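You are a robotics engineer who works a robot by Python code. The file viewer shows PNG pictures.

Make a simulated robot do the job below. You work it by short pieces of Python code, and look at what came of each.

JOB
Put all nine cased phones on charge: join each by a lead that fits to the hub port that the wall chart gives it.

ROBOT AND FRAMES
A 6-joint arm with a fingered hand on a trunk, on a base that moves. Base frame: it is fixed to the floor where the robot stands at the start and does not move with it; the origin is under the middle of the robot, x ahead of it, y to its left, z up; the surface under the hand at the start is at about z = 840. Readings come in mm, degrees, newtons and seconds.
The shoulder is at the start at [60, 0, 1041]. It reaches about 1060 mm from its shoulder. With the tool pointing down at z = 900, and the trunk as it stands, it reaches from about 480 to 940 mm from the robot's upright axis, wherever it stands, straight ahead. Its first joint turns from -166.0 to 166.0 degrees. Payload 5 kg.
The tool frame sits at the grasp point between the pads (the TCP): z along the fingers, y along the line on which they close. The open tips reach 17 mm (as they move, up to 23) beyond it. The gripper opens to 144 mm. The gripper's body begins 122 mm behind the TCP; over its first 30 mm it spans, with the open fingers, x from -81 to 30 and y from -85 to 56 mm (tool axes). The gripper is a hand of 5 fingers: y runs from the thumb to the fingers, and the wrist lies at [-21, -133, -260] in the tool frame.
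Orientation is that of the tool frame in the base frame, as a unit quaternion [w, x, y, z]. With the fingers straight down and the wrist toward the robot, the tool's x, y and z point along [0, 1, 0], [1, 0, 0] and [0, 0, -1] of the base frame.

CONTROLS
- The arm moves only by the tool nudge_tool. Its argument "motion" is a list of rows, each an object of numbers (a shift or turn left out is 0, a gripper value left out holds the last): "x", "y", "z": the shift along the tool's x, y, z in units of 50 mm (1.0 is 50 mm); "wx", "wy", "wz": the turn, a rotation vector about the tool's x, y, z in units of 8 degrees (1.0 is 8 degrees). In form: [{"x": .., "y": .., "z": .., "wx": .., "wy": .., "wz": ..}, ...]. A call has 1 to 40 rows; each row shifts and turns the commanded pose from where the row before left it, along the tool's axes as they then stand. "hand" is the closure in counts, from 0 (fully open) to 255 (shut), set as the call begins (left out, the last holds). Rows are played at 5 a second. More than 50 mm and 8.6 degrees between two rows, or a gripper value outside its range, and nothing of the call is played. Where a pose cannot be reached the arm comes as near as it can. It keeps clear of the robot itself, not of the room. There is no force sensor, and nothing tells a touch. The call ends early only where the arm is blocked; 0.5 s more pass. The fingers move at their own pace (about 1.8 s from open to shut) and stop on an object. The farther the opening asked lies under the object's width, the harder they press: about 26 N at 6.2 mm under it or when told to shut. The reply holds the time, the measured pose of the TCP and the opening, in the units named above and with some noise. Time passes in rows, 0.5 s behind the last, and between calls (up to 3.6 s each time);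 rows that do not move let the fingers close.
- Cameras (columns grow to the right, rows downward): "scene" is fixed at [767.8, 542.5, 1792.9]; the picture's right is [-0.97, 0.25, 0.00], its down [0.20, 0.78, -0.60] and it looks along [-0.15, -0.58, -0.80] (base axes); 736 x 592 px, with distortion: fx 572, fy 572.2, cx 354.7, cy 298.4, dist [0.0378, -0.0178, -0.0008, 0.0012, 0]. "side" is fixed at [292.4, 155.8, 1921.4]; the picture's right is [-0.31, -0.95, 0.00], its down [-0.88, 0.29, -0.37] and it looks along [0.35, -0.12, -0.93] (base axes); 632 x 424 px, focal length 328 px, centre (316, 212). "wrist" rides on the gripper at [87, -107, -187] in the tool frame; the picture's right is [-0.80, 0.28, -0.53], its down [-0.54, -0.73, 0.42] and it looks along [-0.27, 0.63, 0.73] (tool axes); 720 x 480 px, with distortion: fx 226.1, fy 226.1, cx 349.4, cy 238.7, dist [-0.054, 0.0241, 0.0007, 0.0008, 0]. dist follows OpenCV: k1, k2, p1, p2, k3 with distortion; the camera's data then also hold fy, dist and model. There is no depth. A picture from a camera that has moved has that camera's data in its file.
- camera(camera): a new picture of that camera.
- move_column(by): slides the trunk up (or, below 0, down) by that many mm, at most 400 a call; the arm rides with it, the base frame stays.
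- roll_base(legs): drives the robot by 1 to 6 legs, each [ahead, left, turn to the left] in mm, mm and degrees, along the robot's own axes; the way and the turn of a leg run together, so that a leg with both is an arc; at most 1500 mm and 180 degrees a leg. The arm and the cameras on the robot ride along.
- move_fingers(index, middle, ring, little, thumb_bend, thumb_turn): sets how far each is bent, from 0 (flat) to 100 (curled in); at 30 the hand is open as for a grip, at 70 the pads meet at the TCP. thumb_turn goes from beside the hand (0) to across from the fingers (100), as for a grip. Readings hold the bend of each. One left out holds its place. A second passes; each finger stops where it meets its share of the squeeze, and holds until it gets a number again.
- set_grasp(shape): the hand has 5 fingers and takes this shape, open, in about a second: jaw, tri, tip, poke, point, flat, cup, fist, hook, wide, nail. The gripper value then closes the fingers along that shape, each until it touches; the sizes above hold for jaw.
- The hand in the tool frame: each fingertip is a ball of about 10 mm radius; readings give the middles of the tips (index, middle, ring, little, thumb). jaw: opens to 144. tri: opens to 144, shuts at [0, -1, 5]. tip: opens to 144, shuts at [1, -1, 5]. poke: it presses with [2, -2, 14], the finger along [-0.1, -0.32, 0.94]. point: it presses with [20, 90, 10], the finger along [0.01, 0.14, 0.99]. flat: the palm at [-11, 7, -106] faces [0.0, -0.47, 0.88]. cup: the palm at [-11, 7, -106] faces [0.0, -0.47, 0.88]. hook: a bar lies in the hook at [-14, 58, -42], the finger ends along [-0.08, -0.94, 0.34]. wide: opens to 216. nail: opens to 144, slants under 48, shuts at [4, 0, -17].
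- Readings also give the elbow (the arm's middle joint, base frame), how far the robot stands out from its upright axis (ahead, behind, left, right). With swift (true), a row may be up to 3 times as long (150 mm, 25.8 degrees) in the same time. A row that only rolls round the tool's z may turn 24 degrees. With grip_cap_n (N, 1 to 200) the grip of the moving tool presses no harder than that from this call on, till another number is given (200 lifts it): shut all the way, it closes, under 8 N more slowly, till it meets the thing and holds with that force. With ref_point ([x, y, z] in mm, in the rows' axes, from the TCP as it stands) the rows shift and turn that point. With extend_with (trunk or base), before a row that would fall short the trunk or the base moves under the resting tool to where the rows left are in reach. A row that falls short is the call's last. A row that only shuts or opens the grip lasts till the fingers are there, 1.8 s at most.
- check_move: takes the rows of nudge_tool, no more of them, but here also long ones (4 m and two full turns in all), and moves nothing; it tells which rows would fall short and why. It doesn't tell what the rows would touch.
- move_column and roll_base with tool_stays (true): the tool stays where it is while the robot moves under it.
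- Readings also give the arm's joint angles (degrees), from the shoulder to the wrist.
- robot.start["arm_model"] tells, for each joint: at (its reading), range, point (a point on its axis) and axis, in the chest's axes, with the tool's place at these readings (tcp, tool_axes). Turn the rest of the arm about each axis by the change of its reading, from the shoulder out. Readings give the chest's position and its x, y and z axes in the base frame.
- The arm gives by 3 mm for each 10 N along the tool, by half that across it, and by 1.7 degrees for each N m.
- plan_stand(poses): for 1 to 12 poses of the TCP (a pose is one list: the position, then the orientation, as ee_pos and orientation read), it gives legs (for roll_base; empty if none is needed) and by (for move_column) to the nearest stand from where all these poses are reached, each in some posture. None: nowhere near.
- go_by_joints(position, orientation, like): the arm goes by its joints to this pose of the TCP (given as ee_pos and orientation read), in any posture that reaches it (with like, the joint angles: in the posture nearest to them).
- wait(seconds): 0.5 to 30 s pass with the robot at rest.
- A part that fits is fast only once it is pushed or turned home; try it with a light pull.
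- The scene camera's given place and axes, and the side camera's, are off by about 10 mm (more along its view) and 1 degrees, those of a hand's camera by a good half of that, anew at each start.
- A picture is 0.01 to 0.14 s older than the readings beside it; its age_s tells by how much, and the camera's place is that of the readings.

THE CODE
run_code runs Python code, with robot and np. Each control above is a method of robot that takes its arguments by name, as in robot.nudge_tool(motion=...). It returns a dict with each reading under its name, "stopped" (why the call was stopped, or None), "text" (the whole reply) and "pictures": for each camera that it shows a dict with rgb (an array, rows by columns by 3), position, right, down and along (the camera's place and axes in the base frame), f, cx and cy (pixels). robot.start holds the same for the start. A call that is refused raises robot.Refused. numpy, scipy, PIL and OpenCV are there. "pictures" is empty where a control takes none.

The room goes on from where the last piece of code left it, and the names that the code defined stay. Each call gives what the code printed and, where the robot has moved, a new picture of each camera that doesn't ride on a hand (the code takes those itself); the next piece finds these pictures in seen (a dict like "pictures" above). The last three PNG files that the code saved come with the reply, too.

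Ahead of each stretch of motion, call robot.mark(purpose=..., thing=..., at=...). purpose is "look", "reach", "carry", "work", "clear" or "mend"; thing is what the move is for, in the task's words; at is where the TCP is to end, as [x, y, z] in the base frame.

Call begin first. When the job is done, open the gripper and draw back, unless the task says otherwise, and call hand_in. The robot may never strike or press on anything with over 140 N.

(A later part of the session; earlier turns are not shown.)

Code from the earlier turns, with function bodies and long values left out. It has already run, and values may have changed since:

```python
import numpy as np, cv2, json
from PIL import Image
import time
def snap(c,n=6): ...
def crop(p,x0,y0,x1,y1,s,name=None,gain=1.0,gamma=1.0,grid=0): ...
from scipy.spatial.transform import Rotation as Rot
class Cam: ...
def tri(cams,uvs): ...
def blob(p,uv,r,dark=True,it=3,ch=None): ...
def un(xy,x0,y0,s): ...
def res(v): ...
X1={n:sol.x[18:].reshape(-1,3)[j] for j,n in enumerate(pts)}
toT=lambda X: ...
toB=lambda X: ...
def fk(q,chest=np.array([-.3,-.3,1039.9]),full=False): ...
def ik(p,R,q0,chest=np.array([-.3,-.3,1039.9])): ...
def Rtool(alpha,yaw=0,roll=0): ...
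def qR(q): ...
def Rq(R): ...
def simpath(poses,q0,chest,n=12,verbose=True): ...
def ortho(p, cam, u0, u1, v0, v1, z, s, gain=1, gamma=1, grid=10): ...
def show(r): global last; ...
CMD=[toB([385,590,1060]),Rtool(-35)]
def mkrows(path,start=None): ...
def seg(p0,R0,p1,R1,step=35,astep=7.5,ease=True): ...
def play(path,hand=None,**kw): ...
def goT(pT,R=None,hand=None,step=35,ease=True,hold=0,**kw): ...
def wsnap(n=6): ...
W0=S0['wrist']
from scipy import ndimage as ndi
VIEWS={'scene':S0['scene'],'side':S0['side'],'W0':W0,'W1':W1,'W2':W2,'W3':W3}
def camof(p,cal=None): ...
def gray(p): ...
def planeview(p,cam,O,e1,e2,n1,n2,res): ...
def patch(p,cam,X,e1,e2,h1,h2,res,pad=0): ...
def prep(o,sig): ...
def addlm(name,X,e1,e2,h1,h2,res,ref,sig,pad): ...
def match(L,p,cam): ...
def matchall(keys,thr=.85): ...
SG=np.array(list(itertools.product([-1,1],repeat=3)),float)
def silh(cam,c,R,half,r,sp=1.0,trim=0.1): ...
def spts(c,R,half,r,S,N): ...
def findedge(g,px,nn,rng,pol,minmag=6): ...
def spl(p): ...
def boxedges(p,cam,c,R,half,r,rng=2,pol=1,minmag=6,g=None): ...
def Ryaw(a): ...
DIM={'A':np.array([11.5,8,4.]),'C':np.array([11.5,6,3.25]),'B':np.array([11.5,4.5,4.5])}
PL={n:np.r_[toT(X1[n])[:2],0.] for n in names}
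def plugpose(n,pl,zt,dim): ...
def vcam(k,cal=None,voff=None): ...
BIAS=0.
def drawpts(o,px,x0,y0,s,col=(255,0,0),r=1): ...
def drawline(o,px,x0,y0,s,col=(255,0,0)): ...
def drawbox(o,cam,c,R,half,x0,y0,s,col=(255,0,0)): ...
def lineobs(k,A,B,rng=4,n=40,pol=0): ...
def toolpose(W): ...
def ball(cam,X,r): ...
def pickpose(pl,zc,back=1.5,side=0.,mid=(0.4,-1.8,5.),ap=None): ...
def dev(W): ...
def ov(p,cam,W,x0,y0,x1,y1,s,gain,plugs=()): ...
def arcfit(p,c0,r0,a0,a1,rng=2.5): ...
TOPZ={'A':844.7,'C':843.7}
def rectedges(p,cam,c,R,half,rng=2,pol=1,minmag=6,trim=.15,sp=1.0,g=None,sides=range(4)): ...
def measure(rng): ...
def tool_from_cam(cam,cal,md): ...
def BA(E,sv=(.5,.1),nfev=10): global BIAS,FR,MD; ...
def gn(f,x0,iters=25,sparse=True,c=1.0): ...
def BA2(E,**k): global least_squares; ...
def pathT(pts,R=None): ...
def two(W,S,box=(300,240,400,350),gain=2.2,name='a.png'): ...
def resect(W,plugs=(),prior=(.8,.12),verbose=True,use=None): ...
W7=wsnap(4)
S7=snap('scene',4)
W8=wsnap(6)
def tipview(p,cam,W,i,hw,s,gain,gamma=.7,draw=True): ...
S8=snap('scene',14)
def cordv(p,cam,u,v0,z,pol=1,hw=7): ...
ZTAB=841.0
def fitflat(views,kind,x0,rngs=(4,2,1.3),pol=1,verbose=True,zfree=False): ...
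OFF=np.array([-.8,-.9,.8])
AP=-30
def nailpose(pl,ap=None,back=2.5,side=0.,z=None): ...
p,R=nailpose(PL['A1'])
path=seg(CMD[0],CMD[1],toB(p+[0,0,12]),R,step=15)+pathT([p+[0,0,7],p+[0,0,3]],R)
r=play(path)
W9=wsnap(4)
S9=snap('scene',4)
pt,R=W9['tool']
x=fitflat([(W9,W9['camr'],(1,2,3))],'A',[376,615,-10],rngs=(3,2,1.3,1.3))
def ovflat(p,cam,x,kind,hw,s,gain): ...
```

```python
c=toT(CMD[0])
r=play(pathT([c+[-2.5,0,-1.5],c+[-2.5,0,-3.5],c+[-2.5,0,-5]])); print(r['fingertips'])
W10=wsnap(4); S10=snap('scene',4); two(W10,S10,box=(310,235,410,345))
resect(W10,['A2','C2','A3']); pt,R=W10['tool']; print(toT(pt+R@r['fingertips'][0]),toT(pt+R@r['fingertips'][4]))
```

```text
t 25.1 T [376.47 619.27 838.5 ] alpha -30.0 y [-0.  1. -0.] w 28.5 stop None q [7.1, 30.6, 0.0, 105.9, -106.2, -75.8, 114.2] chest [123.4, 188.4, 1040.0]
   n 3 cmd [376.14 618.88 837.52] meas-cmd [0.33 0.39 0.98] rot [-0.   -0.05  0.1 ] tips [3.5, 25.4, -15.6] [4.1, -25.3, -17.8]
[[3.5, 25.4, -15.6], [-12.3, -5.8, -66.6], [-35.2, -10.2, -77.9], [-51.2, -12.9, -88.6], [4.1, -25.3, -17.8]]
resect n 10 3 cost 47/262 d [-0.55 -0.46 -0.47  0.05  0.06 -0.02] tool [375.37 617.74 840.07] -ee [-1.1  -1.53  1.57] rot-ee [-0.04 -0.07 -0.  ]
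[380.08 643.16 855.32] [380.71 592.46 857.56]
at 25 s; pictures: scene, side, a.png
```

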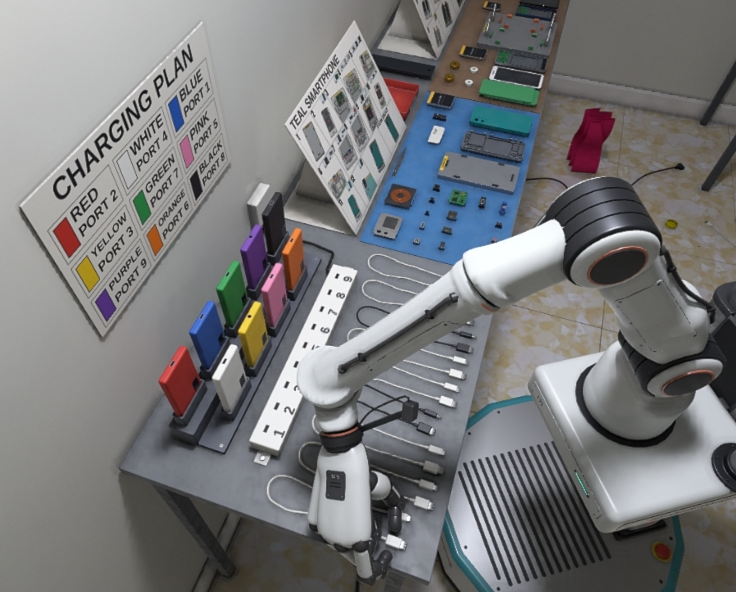

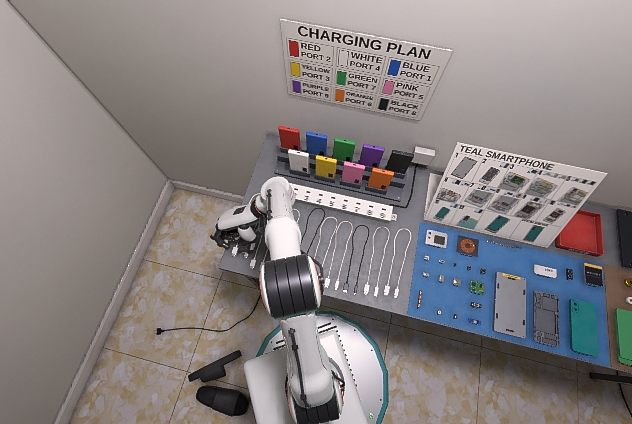

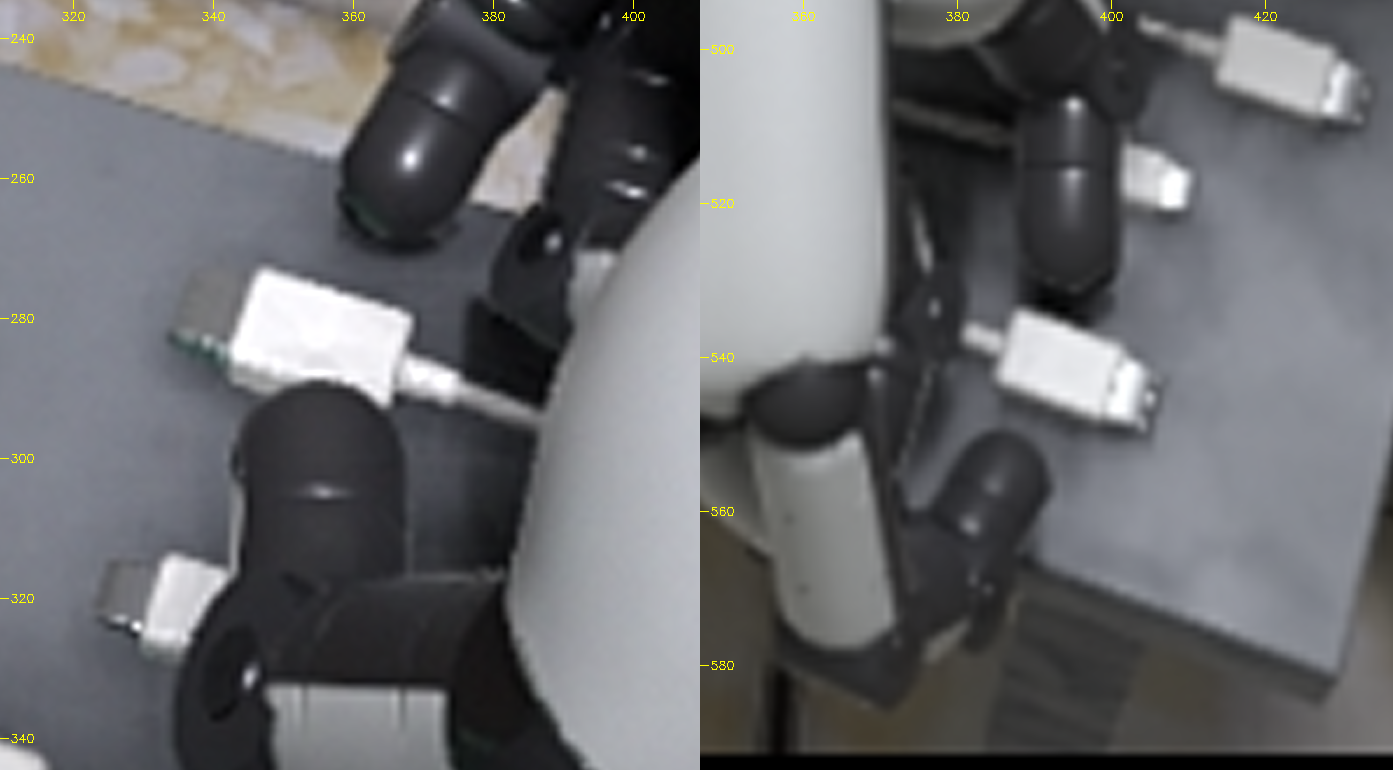

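```python
c=toT(CMD[0])
r=play(pathT([c]),hand=255,grip_cap_n=6); print(r['fingertips'],r['bend'])
W11=wsnap(5); S11=snap('scene',5); two(W11,S11,box=(310,235,410,345))
resect(W11,['A2','C2','A3']); pt,R=W11['tool']; print(toT(pt+R@r['fingertips'][0]),toT(pt+R@r['fingertips'][4]))
```

```text
t 26.8 T [376.48 617.97 839.  ] alpha -29.9 y [-0.  1. -0.] w 7.7 stop None q [7.1, 30.7, 0.0, 105.8, -106.2, -75.7, 114.1] chest [123.4, 188.4, 1039.9]
   n 1 cmd [376.14 618.88 837.52] meas-cmd [ 0.34 -0.91  1.48] rot [-0.11 -0.08  0.13] tips [4.1, 13.2, -15.4] [3.6, -19.2, -17.0]
[[4.1, 13.2, -15.4], [-12.3, -4.2, -75.7], [-35.3, -9.8, -84.9], [-51.1, -10.7, -93.5], [3.6, -19.2, -17.0]] [74.0, 97.0, 98.0, 99.0, 51.0, 100.0]
resect n 10 3 cost 42/260 d [-1.66 -0.47  0.36  0.11  0.1   0.05] tool [375.34 618.2  838.98] -ee [-1.14  0.23 -0.02] rot-ee [ 0.04 -0.11 -0.  ]
[379.41 631.43 854.37] [380.7  599.04 855.55]
at 27 s; pictures: scene, side, a.png
```

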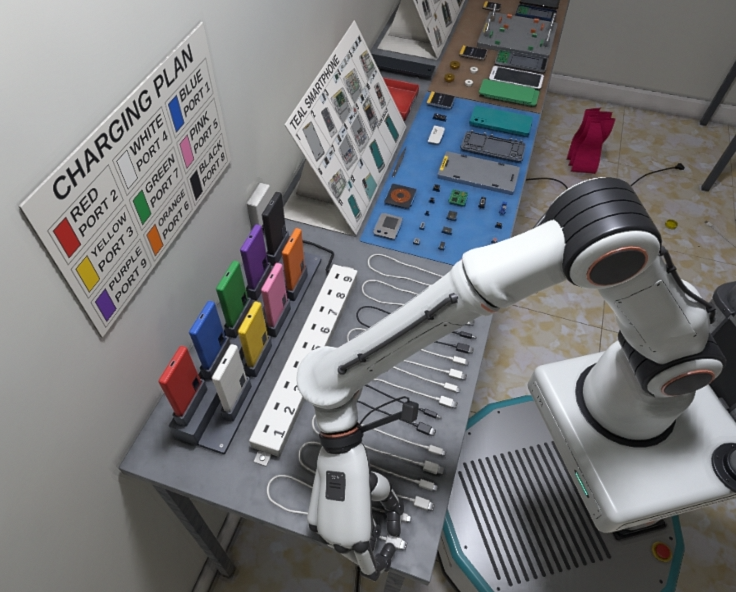

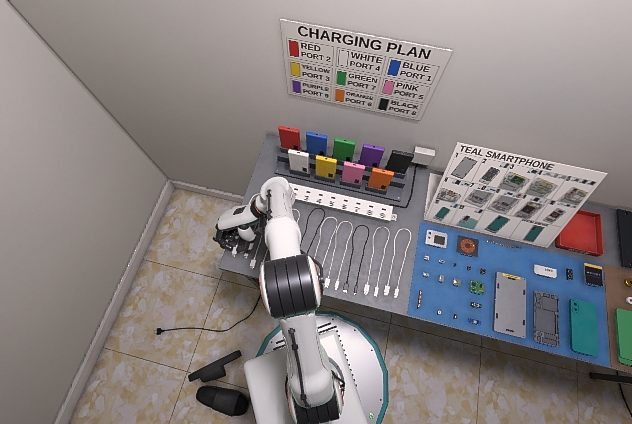

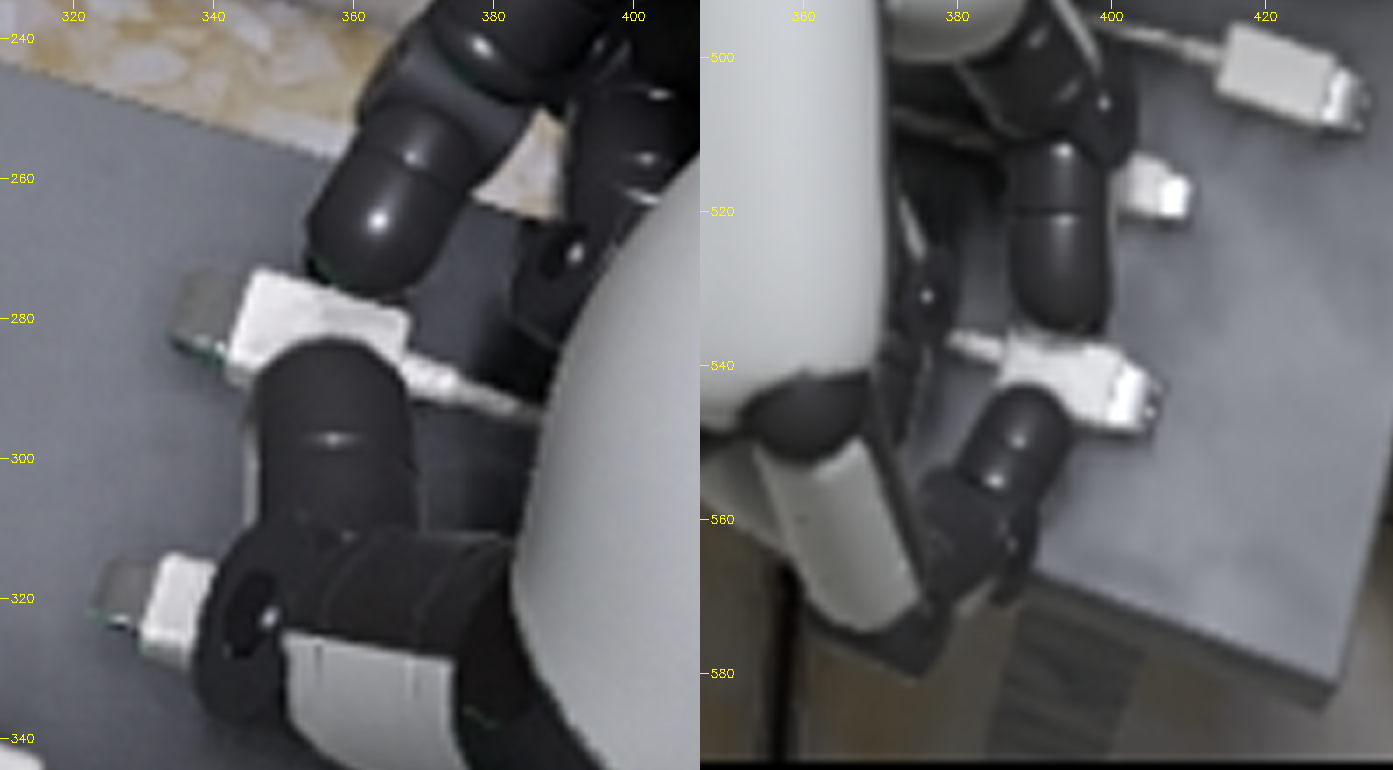

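```python
c=toT(CMD[0])
robot.mark(purpose='carry',thing='hub plug of the first lead',at=toB([635.5,517.3,885]).tolist())
r=play(pathT([c,c+[0,0,1],c+[0,0,7],c+[0,0,15],c+[0,0,24]]),hand=255,grip_cap_n=20); print(r['fingertips'],r['bend'])
W12=wsnap(5); S12=snap('scene',5); two(W12,S12,box=(310,235,410,345))
resect(W12,['A2','C2','A3']); pt,R=W12['tool']; print(toT(pt+R@r['fingertips'][0]),toT(pt+R@r['fingertips'][4]))
```

```text
t 28.2 T [375.69 619.37 861.3 ] alpha -29.8 y [-0.  1.  0.] w 6.9 stop None q [7.1, 28.2, 0.0, 105.8, -106.4, -77.6, 116.8] chest [123.4, 188.4, 1039.8]
   n 5 cmd [376.14 618.88 861.52] meas-cmd [-0.45  0.49 -0.22] rot [ 0.03 -0.15  0.09] tips [6.6, 13.0, -14.6] [3.5, -18.1, -16.9]
[[6.6, 13.0, -14.6], [-12.6, -2.5, -82.9], [-35.0, -6.1, -91.8], [-51.6, -7.9, -99.7], [3.5, -18.1, -16.9]] [74.0, 100.0, 100.0, 100.0, 51.0, 100.0]
resect n 13 3 cost 37/244 d [-0.1   0.88 -2.52  0.03 -0.02  0.02] tool [374.95 617.69 862.31] -ee [-0.75 -1.68  1.01] rot-ee [-0.   -0.07  0.05]
[376.44 630.68 878.26] [380.34 599.59 878.71]
at 28 s; pictures: scene, side, a.png
```

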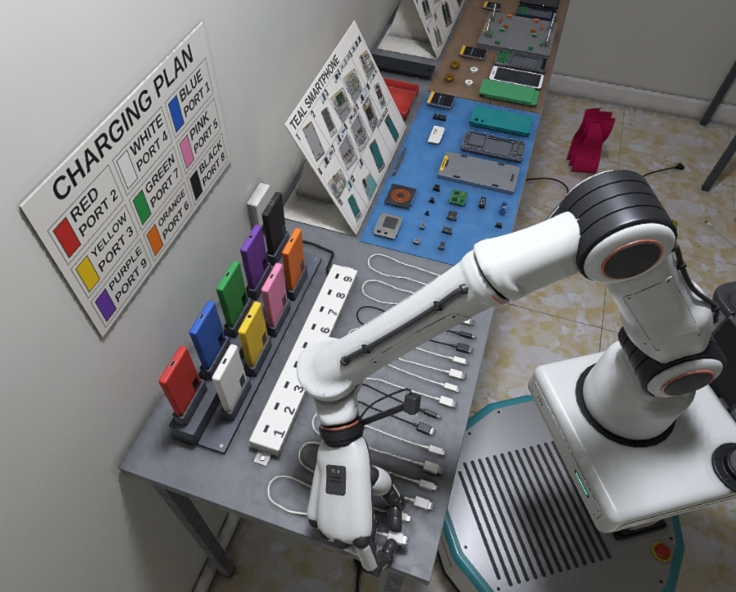

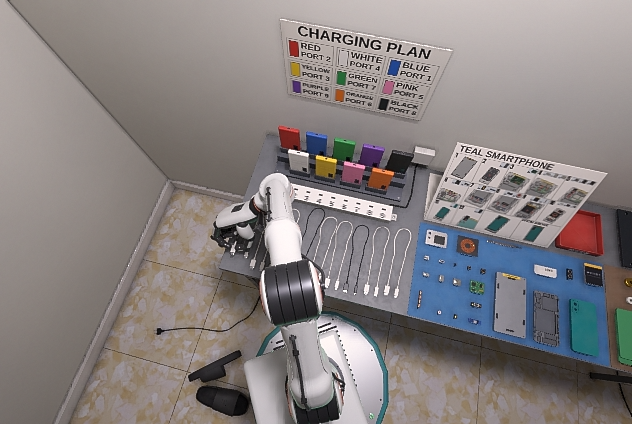

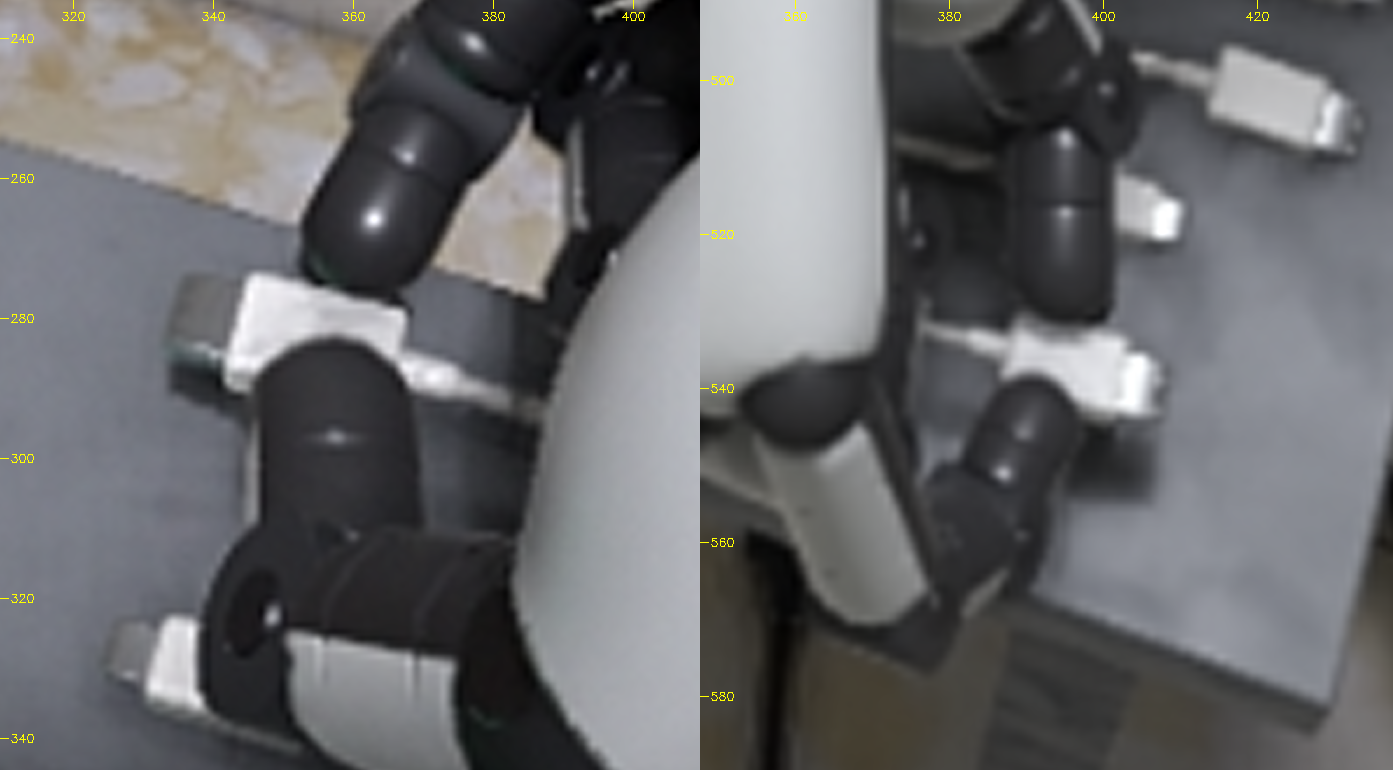

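```python
# model: [hl,hw,ht,r, metal len, metal hw, metal ht, metal r, relief r, relief len]
MOD={'A':np.array([11.9,8.0,3.75,1.0,9.5,6.0,2.25,.4,2.3,7.]),'C':np.array([11.9,6.0,3.25,1.0,6.5,4.2,1.3,1.0,2.3,7.]),'B':np.array([11.9,4.5,3.6,1.0,9.,2.,2.,1.95,2.3,7.])}
def raybox(o,d,c,h,r):
    """ray vs rounded box (object frame); returns t, normal"""
    o=o-c; inv=1/np.where(np.abs(d)<1e-9,1e-9,d); t1=(-h-o)*inv; t2=(h-o)*inv
    tn=np.minimum(t1,t2).max(1); tf=np.maximum(t1,t2).min(1); T=np.full(len(d),np.inf); N=np.zeros_like(d)
    idx=np.nonzero(tn<tf)[0]
    if len(idx):
        t=tn[idx]; dd=d[idx]; hi=np.maximum(h-r,0)
        for k in range(14):
            p=o+dd*t[:,None]; q=np.maximum(np.abs(p)-hi,0); s=np.linalg.norm(q,axis=1); t=t+(s-r)
        ok=(s-r<.03); T[idx[ok]]=t[ok]; N[idx[ok]]=(q*np.sign(p)/np.maximum(s,1e-9)[:,None])[ok]
    return T,N
def raycaps(o,d,a,b,r):
    ab=b-a; L=np.linalg.norm(ab); e=ab/L; w=o-a; de=d@e; dw=d@w; we=w@e
    s=np.clip((we-de*dw)/np.maximum(1-de*de,1e-9),0,L); P=a+s[:,None]*e; t=((P-o)*d).sum(1); ds=np.linalg.norm(o+d*t[:,None]-P,axis=1)
    return np.where(ds<r,t-np.sqrt(np.maximum(r*r-ds*ds,0)),np.inf)
def fingercaps(W,tool=None):
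    pt,R=tool or W['tool']; ft=np.array(W['read']['fingertips'])
    return [(pt+R@ft[0],pt+R@(ft[0]+[0,28,-11]),9.0),(pt+R@ft[4],pt+R@(ft[4]+[0,-30,-13]),10.2)]
class PV:
    def __init__(s,p,cam,c,R,m,caps=(),ss=4,sig=None,wt=1.,zclip=None):
        s.p=p; s.cam=cam; s.ss=ss; s.sig=sig or (.55 if p['cam']=='wrist' else .6); s.wt=wt; s.zclip=zclip
        P=cam.proj(c+(SG*[m[0]+max(m[4],m[9])+1,m[1]+1,m[2]+1])@R.T); s.x0,s.y0=np.maximum(np.floor(P.min(0)-6).astype(int),0); s.x1,s.y1=np.minimum(np.ceil(P.max(0)+6).astype(int),p['f32'].shape[1::-1])
        xs=s.x0-.5+(np.arange((s.x1-s.x0)*ss)+.5)/ss; ys=s.y0-.5+(np.arange((s.y1-s.y0)*ss)+.5)/ss
        s.sh=(len(ys),len(xs)); s.d=cam.ray(np.stack(np.meshgrid(xs,ys),-1).reshape(-1,2)); s.I=gray(p)[s.y0:s.y1,s.x0:s.x1].astype(float)
        s.tf=np.full(len(s.d),np.inf)
        for a,b,r in caps: s.tf=np.minimum(s.tf,raycaps(cam.pos,s.d,a,b,r))
        s.F=s.down(np.isfinite(s.tf).astype(np.float32)[:,None])[...,0]
    def down(s,A):
        A=A.reshape(*s.sh,-1).astype(np.float32); o=cv2.GaussianBlur(A,(0,0),s.sig*s.ss*.87).reshape(*s.sh,-1)
        return o.reshape(s.sh[0]//s.ss,s.ss,s.sh[1]//s.ss,s.ss,-1).mean((1,3))
    def layers(s,c,R,m):
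        o=R.T@(s.cam.pos-c); d=s.d@R
        parts=[raybox(o,d,np.zeros(3),m[:3],m[3]),raybox(o,d,np.array([-m[0]-m[4]/2+1.5,0,0]),np.array([m[4]/2+1.5,m[5],m[6]]),min(m[7],m[6])),raybox(o,d,np.array([m[0]+m[9]/2-1,0,0]),np.array([m[9]/2+2,m[8],m[8]]),m[8])]
        T=np.stack([t for t,n in parts],1); k=T.argmin(1); t=T.min(1); hit=np.isfinite(t)
        if s.zclip is not None: hit&=(s.cam.pos[2]+s.d[:,2]*np.where(hit,t,0))>s.zclip
        v=hit&(t<s.tf+2.5); L=[]
        for j,(tt,n) in enumerate(parts):
            mk=v&(k==j)
            if j<2:
                for a in range(3): L.append(mk*(n[:,a]**2)*(n[:,a]*np.sign(o[a])>0))
                L.append(mk*1.0-L[-1]-L[-2]-L[-3])
            else: L.append(mk*1.0)
        L.append((hit&~v)*1.0)
        return s.down(np.stack(L,1))
    def setup(s,c,R,m):
        L=s.layers(c,R,m); a=L[...,:-1].sum(2); s.a=a
        ys,xs=np.mgrid[s.y0:s.y1,s.x0:s.x1]
        # background by normalised convolution from outside
        out=ndi.binary_erosion(a<.08,iterations=1,border_value=1)
        bg=np.zeros_like(s.I)
        for cls in (s.F>.5,s.F<=.5):
            mk=(out&cls&((s.F>.9)|(s.F<.1))).astype(float); num=0;den=1e-12
            for sg,w in((.8,1),(1.6,.03),(4,1e-3)): num=num+w*ndi.gaussian_filter(s.I*mk,sg,truncate=6); den=den+w*ndi.gaussian_filter(mk,sg,truncate=6)
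            bg+=(s.F if cls is not None and (cls==(s.F>.5)).all() else 1-s.F)*num/den
        s.bg=bg; near=ndi.binary_dilation(a>.3,iterations=2)
        occ=ndi.binary_dilation(L[...,-1]>.15,iterations=1)
        ray=s.d.reshape(*s.sh,3)[s.ss//2::s.ss,s.ss//2::s.ss]
        u0,u1=s.cam.proj(c+R[:,0]*(m[0]+m[9]-2)),s.cam.proj(c+R[:,0]*(m[0]+m[9])); e=(u1-u0)/np.linalg.norm(u1-u0)
        s.mask=near&~occ&(((xs-u0[0])*e[0]+(ys-u0[1])*e[1])<0)
        if s.zclip is not None:
            P=s.cam.proj(c+(SG*[m[0]+m[4],m[1],m[2]])@R.T)
        A=L[...,:-1][s.mask]; y=(s.I-(1-a)*bg)[s.mask]; w=np.ones(len(y)); n=A.shape[1]
        G=np.zeros((6,n))
        for j in range(3): G[j,j]=1;G[j,3]=-1;G[3+j,4+j]=1;G[3+j,7]=-1
        for it in range(4):
            s.col=np.linalg.solve(A.T@(A*w[:,None])+.02*G.T@G+1e-6*np.eye(n),A.T@(w*y)); r=A@s.col-y; w=1/np.sqrt(1+(r/4)**2)
        s.col=np.clip(s.col,0,255); s.sc=max(3.,.05*abs(np.percentile(s.I[s.mask],90)-np.percentile(s.I[s.mask],10)))
    def model(s,c,R,m):
        L=s.layers(c,R,m)[...,:-1]; return L@s.col+(1-L.sum(2))*s.bg
    def res(s,c,R,m): return (s.model(c,R,m)-s.I)[s.mask]/s.sc*s.wt
def lmfit(setup,f,x,steps,iters=8,tol=.03):
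    x=np.array(x,float); steps=np.array(steps,float)
    for it in range(iters):
        setup(x); r=f(x); J=np.stack([(f(x+np.eye(len(x))[i]*steps[i])-f(x-np.eye(len(x))[i]*steps[i]))/2 for i in range(len(x))],1)
        d=np.zeros(len(x))
        for k in range(5):
            w=1/(1+((r+J@d)/1.5)**2)**.75; A=J.T@(J*w[:,None]); d=-np.linalg.solve(A+1e-3*np.eye(len(x)),J.T@(w*r))
        d=d*1.3/max(1,np.abs(d).max()/8); x=x+d*steps
        if np.abs(d).max()<tol*5: break
    return x,np.sqrt(np.diag(np.linalg.inv(A+1e-6*np.eye(len(x)))))*steps,np.mean(np.minimum(r*r,9))
def pvshow(pv,c,R,m,s=12):
    g=220/np.percentile(pv.I,99); I=crop(pv.p,pv.x0,pv.y0,pv.x1,pv.y1,s,gain=g,gamma=.8); J=I.copy()
    drawbox(J,pv.cam,c,R,m[:3],pv.x0,pv.y0,s); drawbox(J,pv.cam,c-R[:,0]*(m[0]+m[4]/2),R,np.array([m[4]/2,m[5],m[6]]),pv.x0,pv.y0,s,(0,255,0))
    M=np.where(pv.mask,pv.model(c,R,m),pv.I*.5); M=crop(np.repeat(M[...,None],3,2),0,0,M.shape[1],M.shape[0],s,gain=g,gamma=.8)
    return np.hstack([I,J,M])
def vstack(ims,name='a.png'):
    w=max(i.shape[1] for i in ims); o=np.vstack([np.pad(i,((0,4),(0,w-i.shape[1]),(0,0))) for i in ims]); Image.fromarray(o).save(name)
def fitdims(kind,items,free):
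    m0=MOD[kind].copy(); ns=sorted({n for n,k in items}); zc0=ZTAB+m0[2]
    def unp(x):
        m=m0.copy(); m[free]=x[:len(free)]; zc=x[len(free)]; P=x[len(free)+1:].reshape(-1,3)
        return m,{n:(toB([P[j,0],P[j,1],zc]),Ryaw(P[j,2])) for j,n in enumerate(ns)}
    x=np.r_[m0[free],zc0,np.concatenate([PL[n] for n in ns])]; m,ps=unp(x)
    pv=[(n,PV(VIEWS[k],vcam(k),*ps[n],m,ss=3)) for n,k in items]
    def su(x):
        m,ps=unp(x)
        for n,v in pv: v.setup(*ps[n],m)
    def f(x):
        m,ps=unp(x); return np.concatenate([v.res(*ps[n],m) for n,v in pv])
    x,sd,c=lmfit(su,f,x,[.15]*len(free)+[.15]+[.15,.15,.7]*len(ns),iters=6); m,ps=unp(x); print(kind,m,x[len(free):],sd[:len(free)+1],c)
    return m,[pvshow(v,*ps[n],m,8) for n,v in pv]
t0=time.time()
m,ims=fitdims('A',[('A2',k) for k in ['W0','W1','W3','W4','scene']]+[('A3','W3'),('A3','W2')],[0,1,2,4,5,6,8]); vstack(ims); print(time.time()-t0)
```

```text
A [12.    7.93  3.35  1.    8.77  6.34  2.47  0.4   2.3   7.  ] [844.44 349.6  543.87   0.43 349.85 480.31  -0.18] [0.01 0.01 0.04 0.06 0.03 0.07 0.01 0.04] 1.3095080162987907
32.0314462184906
at 28 s; pictures: none, as the robot has not moved
```

View /workdir/runs/start0/a.png

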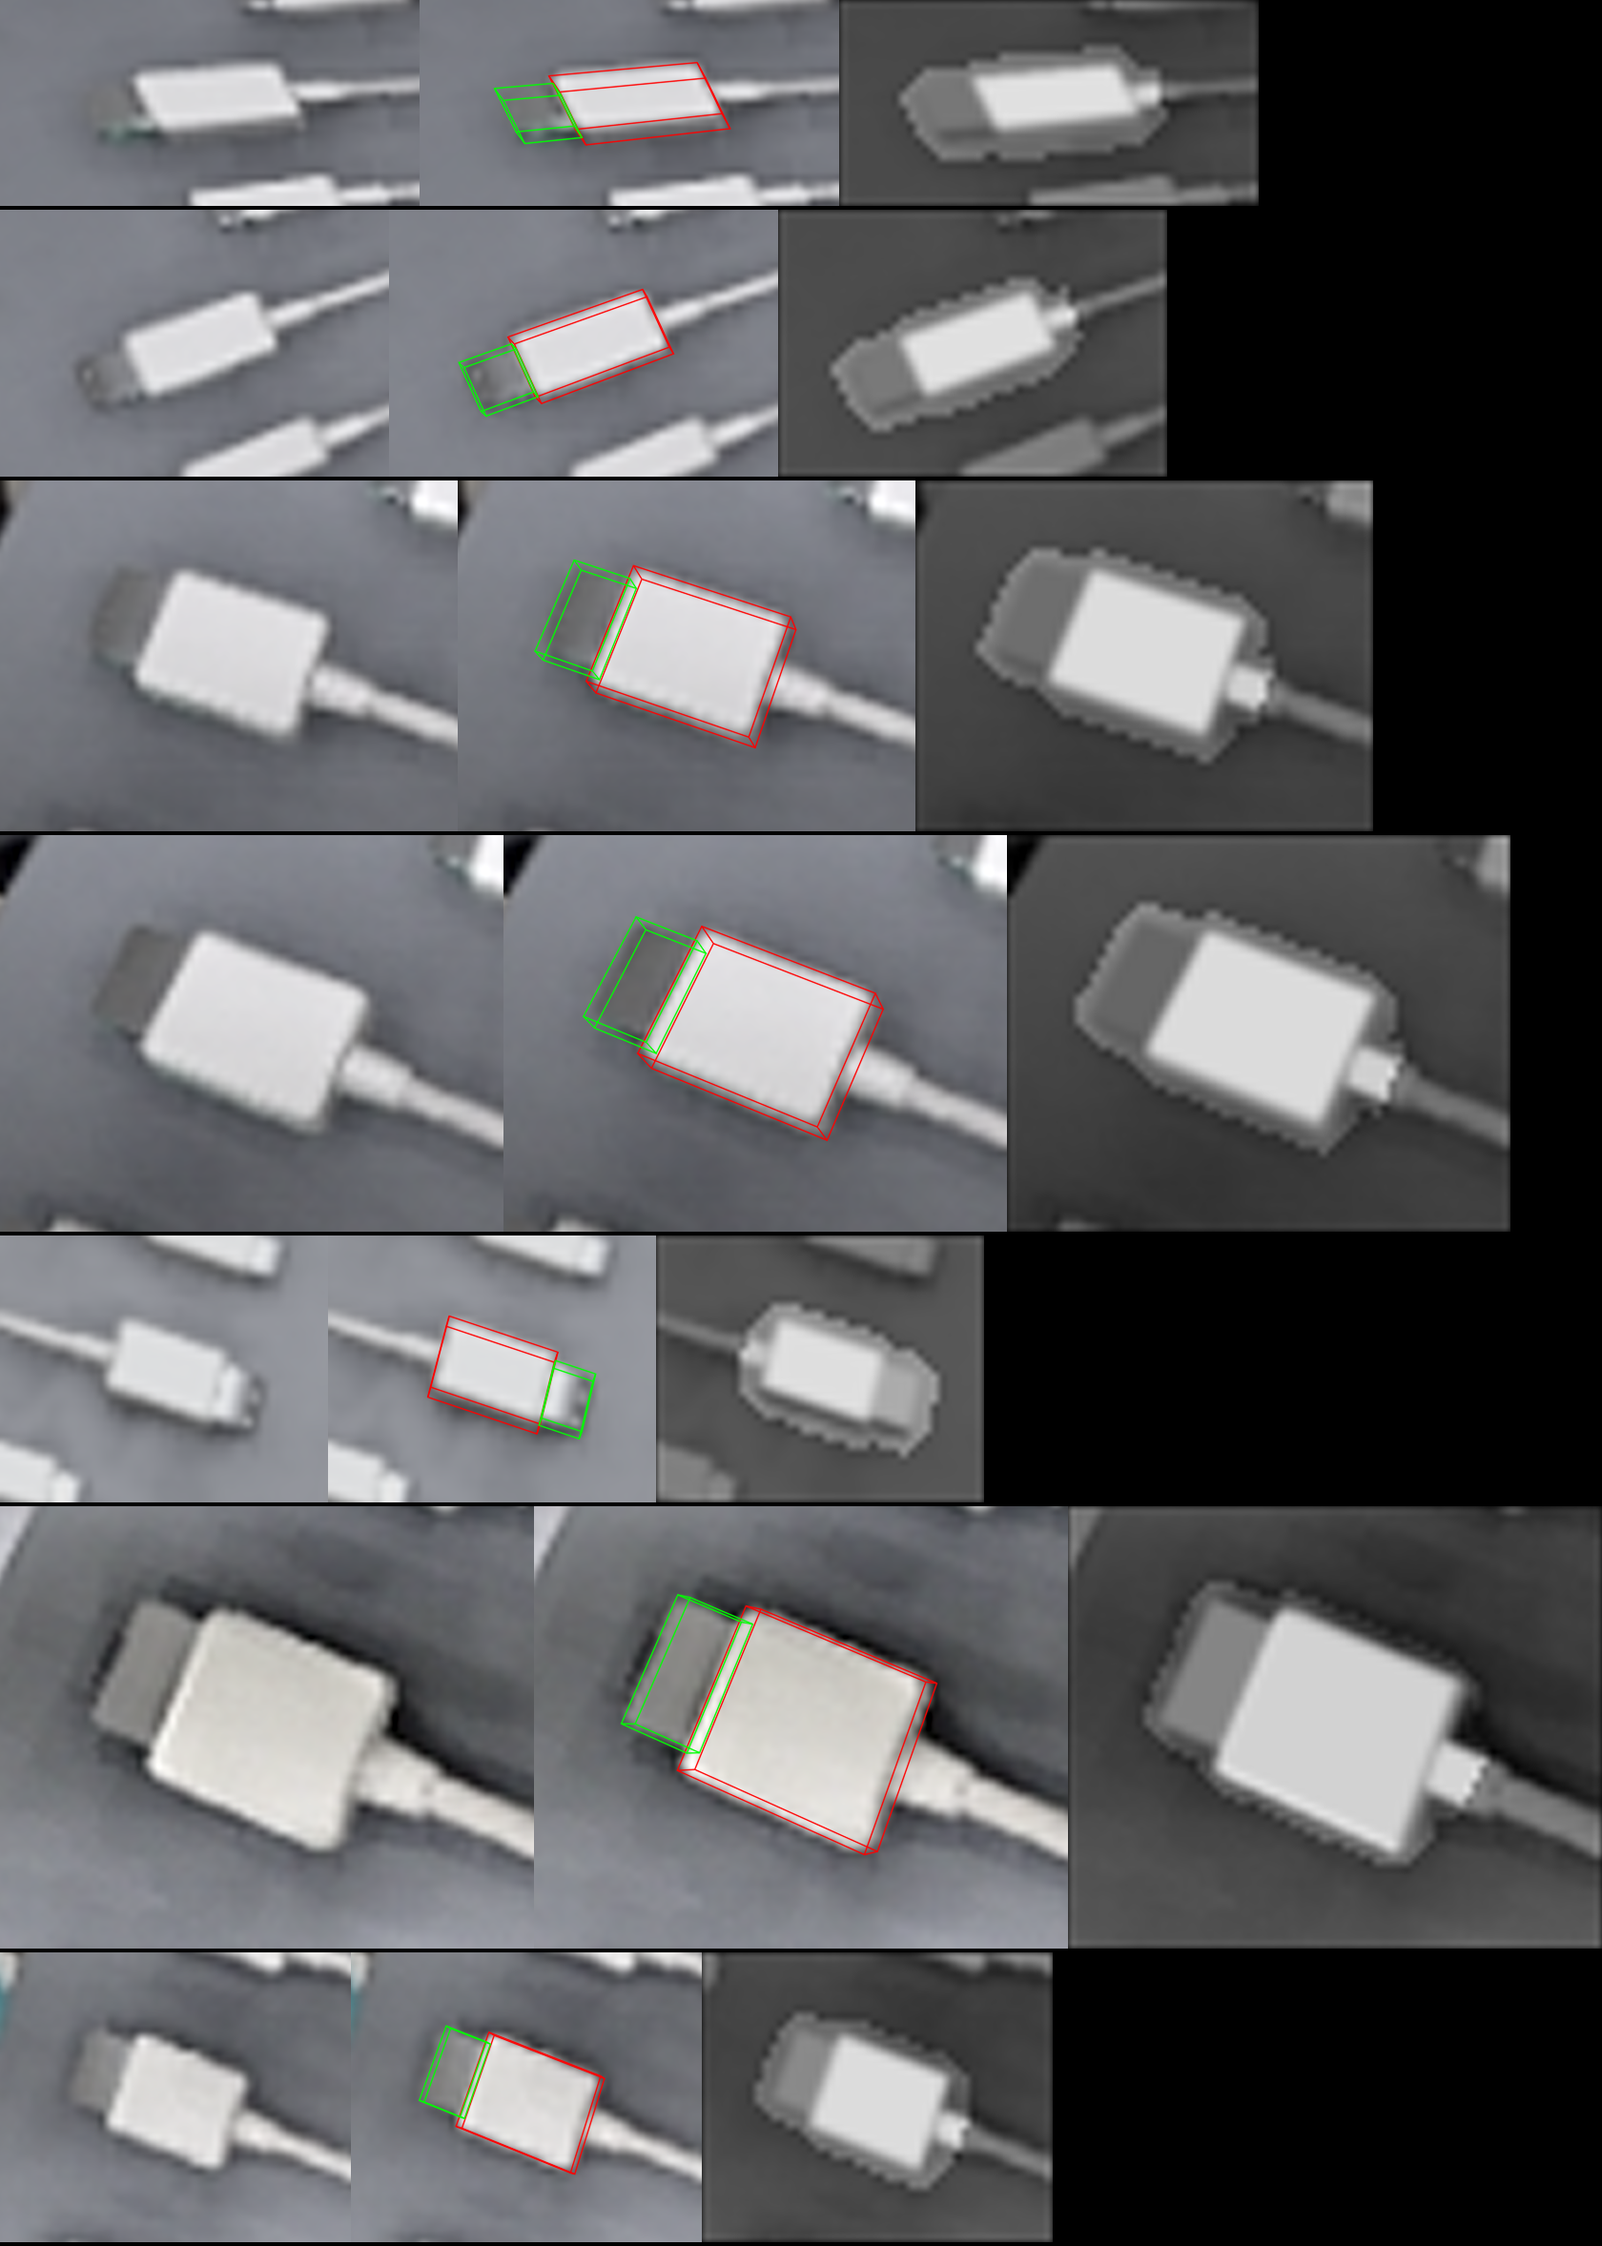

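```python
MOD['A']=np.array([12,7.95,3.5,1.0,8.9,6.15,2.35,.4,2.3,7.])
def plugfit(kind,views,G0,prior=(3,3,3,12,12,12),iters=8,show=True,s=10,name='a.png'):
    """views: list of (picture, cam, toolpose, W for fingers); G0=(c,R) of plug in tool frame"""
    m=MOD[kind]; c0,R0=G0
    def G(x): return c0+R0@x[:3],R0@Rot.from_rotvec(np.radians(x[3:])).as_matrix()
    def wp_(tool,g): return tool[0]+tool[1]@g[0],tool[1]@g[1]
    pv=[(PV(v[0],v[1],*wp_(v[2],G0),m,caps=fingercaps(v[3],v[2]) if v[3] is not None else (),zclip=v[4] if len(v)>4 else None),v[2]) for v in views]
    def su(x):
        for v,t in pv: v.setup(*wp_(t,G(x)),m)
    f=lambda x:np.concatenate([v.res(*wp_(t,G(x)),m) for v,t in pv]+[x/np.array(prior)*4])
    x,sd,c=lmfit(su,f,np.zeros(6),[.2,.2,.2,1,1,1],iters=iters); g=G(x); su(x)
    print('plugfit d',x,'sd',sd*4,'cost %.2f'%c,'c',g[0],'tip',g[0]-g[1][:,0]*(m[0]+m[4]))
    if show: vstack([pvshow(v,*wp_(t,g),m,s) for v,t in pv],name)
    return g
def totool(tool,c,R): return tool[1].T@(c-tool[0]),tool[1].T@R
def descr(tool,g,kind):
    c=tool[0]+tool[1]@g[0]; R=tool[1]@g[1]; m=MOD[kind]; print('   centre',toT(c),'tip',toT(c-R[:,0]*(m[0]+m[4])),'axis',toT(R[:,0]).round(3)*100,'wide',toT(R[:,1]).round(3)*100)
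G0=totool(W11['tool'],toB([376.2,616.1,844.4]),Ryaw(6))
vs=[(W12,W12['camr'],W12['tool'],W12),(S12,camof(S12),W12['tool'],W12)]
G=plugfit('A',vs,G0); G=plugfit('A',vs,G); descr(W12['tool'],G,'A')
```

```text
plugfit d [-0.16  0.99 -1.81  6.01  7.11  0.25] sd [0.1  0.12 0.22 3.03 1.2  0.68] cost 2.92 c [ 1.27 -1.14 -3.43] tip [20.43 -3.51  4.59]
plugfit d [-0.12  0.29 -0.73  3.37  4.84  1.9 ] sd [0.11 0.09 0.2  2.53 1.03 0.51] cost 2.73 c [ 1.15 -0.8  -2.72] tip [20.78 -4.05  3.69]
   centre [375.3  616.89 865.24] tip [355.09 613.6  869.42] axis [ 96.7  15.7 -20. ] wide [-12.4  97.8  16.9]
at 28 s; pictures: a.png
```

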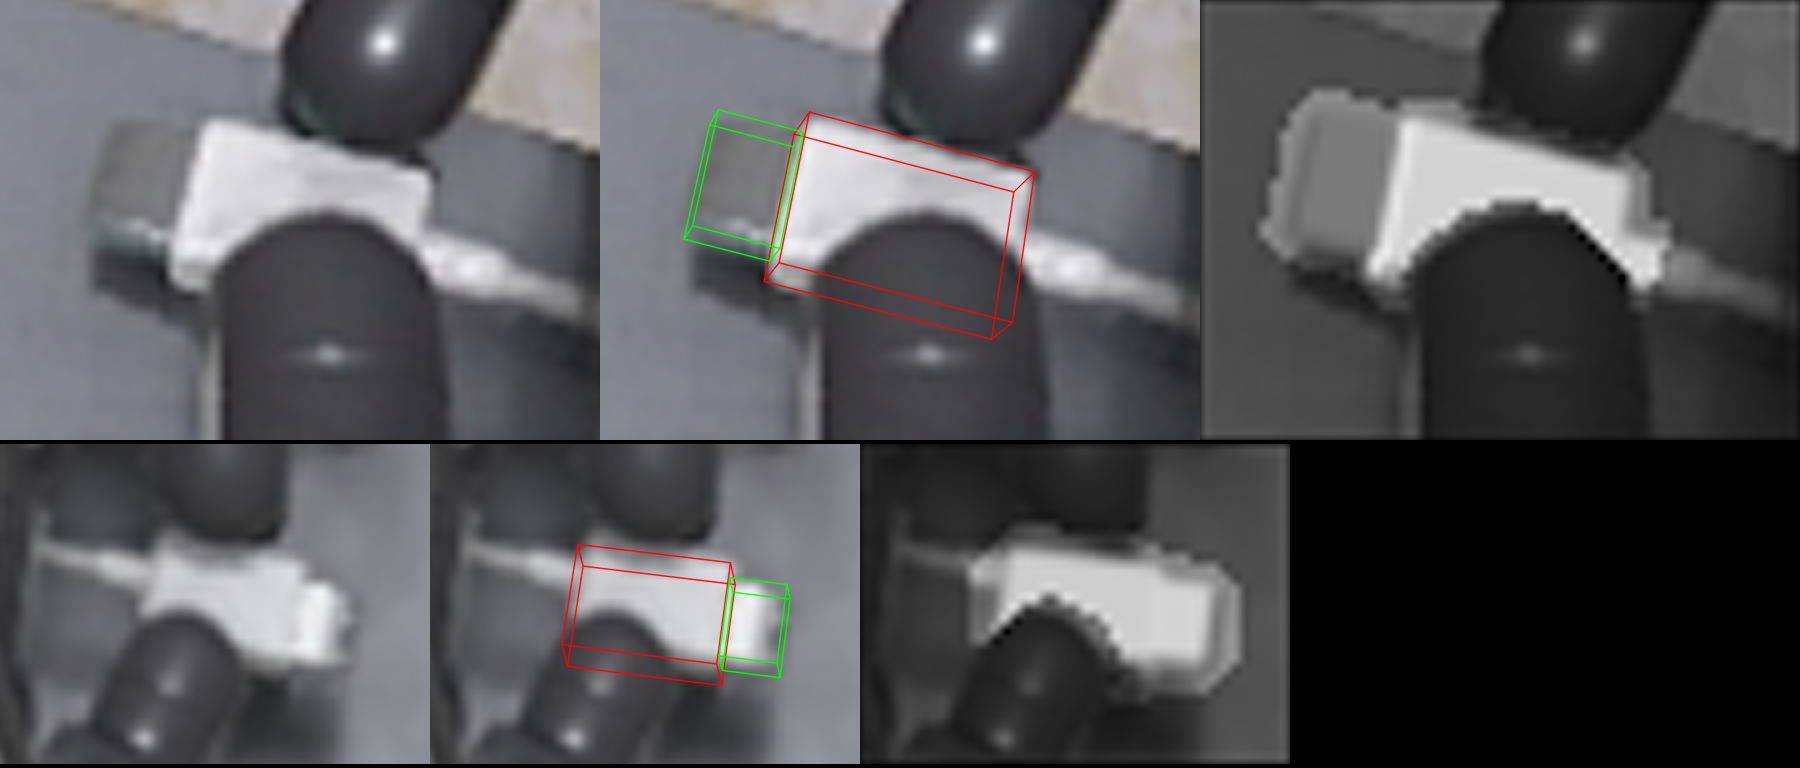

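```python
def _layers(s,c,R,m):
    o=R.T@(s.cam.pos-c); d=s.d@R
    parts=[raybox(o,d,np.zeros(3),m[:3],m[3]),raybox(o,d,np.array([-m[0]-m[4]/2+1.5,0,0]),np.array([m[4]/2+1.5,m[5],m[6]]),min(m[7],m[6])),raybox(o,d,np.array([m[0]+m[9]/2-1,0,0]),np.array([m[9]/2+2,m[8],m[8]]),m[8])]
    T=np.stack([t for t,n in parts],1); k=T.argmin(1); t=T.min(1); hit=np.isfinite(t); t0=np.where(hit,t,0)
    if s.zclip is not None: hit&=(s.cam.pos[2]+s.d[:,2]*t0)>s.zclip
    v=hit&(t<s.tf+2.5); L=[]; P=o+d*t0[:,None]
    for j,(tt,n) in enumerate(parts):
        mk=v&(k==j)
        if j<2:
            for a in range(3): L.append(mk*(n[:,a]**2)*(n[:,a]*np.sign(o[a])>0))
            L.append(mk*1.0-L[-1]-L[-2]-L[-3])
        else: L.append(mk*1.0)
    cov=np.sum(L,0); xi=np.clip((-P[:,0]-m[0])/m[4],0,1)
    for q in (.33,.67,1.): L.append(L[6]*np.clip(1-np.abs(xi-q)*3,0,1))
    L.append(L[2]*P[:,0]/12); L.append(L[2]*P[:,1]/8)
    return s.down(np.stack(L+[cov,(hit&~v)*1.0],1))
def _hp(s,A):
    A=A.reshape(*s.I.shape,-1); out=np.empty((s.mask.sum(),A.shape[2]))
    for i in range(A.shape[2]): out[:,i]=(A[...,i]-.9*ndi.gaussian_filter(A[...,i]*s.mask,1.2)/s.mden)[s.mask]
    return out
def _setup(s,c,R,m):
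    L=s.layers(c,R,m); a=L[...,-2]; ys,xs=np.mgrid[s.y0:s.y1,s.x0:s.x1]
    out=ndi.binary_erosion(a<.1,iterations=1,border_value=1); bg=np.zeros_like(s.I)
    for wF,mk in ((s.F,out&(s.F>.9)),(1-s.F,out&(s.F<.1))):
        mk=mk.astype(float); num=0;den=1e-12
        for sg,w in((.8,1),(1.6,.03),(4,1e-3)): num=num+w*ndi.gaussian_filter(s.I*mk,sg,truncate=6); den=den+w*ndi.gaussian_filter(mk,sg,truncate=6)
        bg+=wF*num/den
    s.bg=bg; near=ndi.binary_dilation(a>.3,iterations=2); occ=ndi.binary_dilation(L[...,-1]>.1,iterations=1)
    u0,u1=s.cam.proj(c+R[:,0]*(m[0]+m[9]-1.5)),s.cam.proj(c+R[:,0]*(m[0]+m[9])); e=(u1-u0)/np.linalg.norm(u1-u0)
    s.mask=near&~occ&(((xs-u0[0])*e[0]+(ys-u0[1])*e[1])<0)
    if getattr(s,'extra',None) is not None: s.mask&=s.extra(xs,ys)
    s.mden=np.maximum(ndi.gaussian_filter(s.mask*1.,1.2),1e-6)
    A=s.hp(L[...,:-2]); y=s.hp(s.I-(1-a)*bg)[:,0]; w=np.ones(len(y)); n=A.shape[1]; G=np.zeros((11,n))
    for j in range(3): G[j,j]=1;G[j,3]=-1;G[3+j,4+j]=1;G[3+j,7]=-1
    for j in range(5): G[6+j,9+j]=1
    for it in range(4):
        s.col=np.linalg.solve(A.T@(A*w[:,None])+.004*G.T@G+1e-7*np.eye(n),A.T@(w*y)); r=A@s.col-y; w=1/np.sqrt(1+(r/3)**2)
    s.sc=max(1.5,.025*abs(np.percentile(s.I[s.mask],90)-np.percentile(s.I[s.mask],10)))
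def _model(s,c,R,m):
    L=s.layers(c,R,m); return L[...,:-2]@s.col+(1-L[...,-2])*s.bg
PV.layers=_layers; PV.hp=_hp; PV.setup=_setup; PV.model=_model; PV.res=lambda s,c,R,m: s.hp(s.model(c,R,m)-s.I)[:,0]/s.sc*s.wt
G11=totool(W11['tool'],toB([376.2,616.1,844.4]),Ryaw(-.4)); print(G11[0])
g=plugfit('A',[(W11,W11['camr'],W11['tool'],W11),(S11,camof(S11),W11['tool'],W11)],G11,name='b.png'); descr(W11['tool'],g,'A')
G=plugfit('A',vs,G0); descr(W12['tool'],G,'A'); G=plugfit('A',vs,G); descr(W12['tool'],G,'A')
Image.fromarray(np.array(Image.open('a.png'))).save('a.png')
```

```text
[ 1.95 -2.11 -5.13]
plugfit d [ 0.01 -0.    0.22  2.42 -0.63  0.72] sd [0.09 0.11 0.2  1.69 0.97 0.49] cost 2.99 c [ 2.04 -2.11 -5.32] tip [20.06 -2.19  5.28]
   centre [376.21 616.1  844.62] tip [355.31 615.99 844.38] axis [100.    0.5   1.1] wide [-0.6 99.9  4.2]
plugfit d [ 0.02  0.16 -0.27  4.48  1.91 -1.93] sd [0.09 0.13 0.24 2.26 0.28 0.36] cost 2.45 c [ 1.81 -1.95 -4.89] tip [20.25 -3.43  4.84]
   centre [375.81 615.73 867.45] tip [354.98 614.22 868.16] axis [99.7  7.3 -3.4] wide [-7.  99.4  7.9]
plugfit d [-0.01  0.04 -0.16  1.46 -0.13  0.09] sd [0.08 0.12 0.25 2.73 1.09 0.51] cost 2.44 c [ 1.75 -1.9  -4.75] tip [20.16 -3.4   5.03]
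   centre [375.79 615.79 867.3 ] tip [354.95 614.25 867.96] axis [99.7  7.4 -3.1] wide [-7.  99.2 10.4]
at 28 s; pictures: b.png, a.png
```

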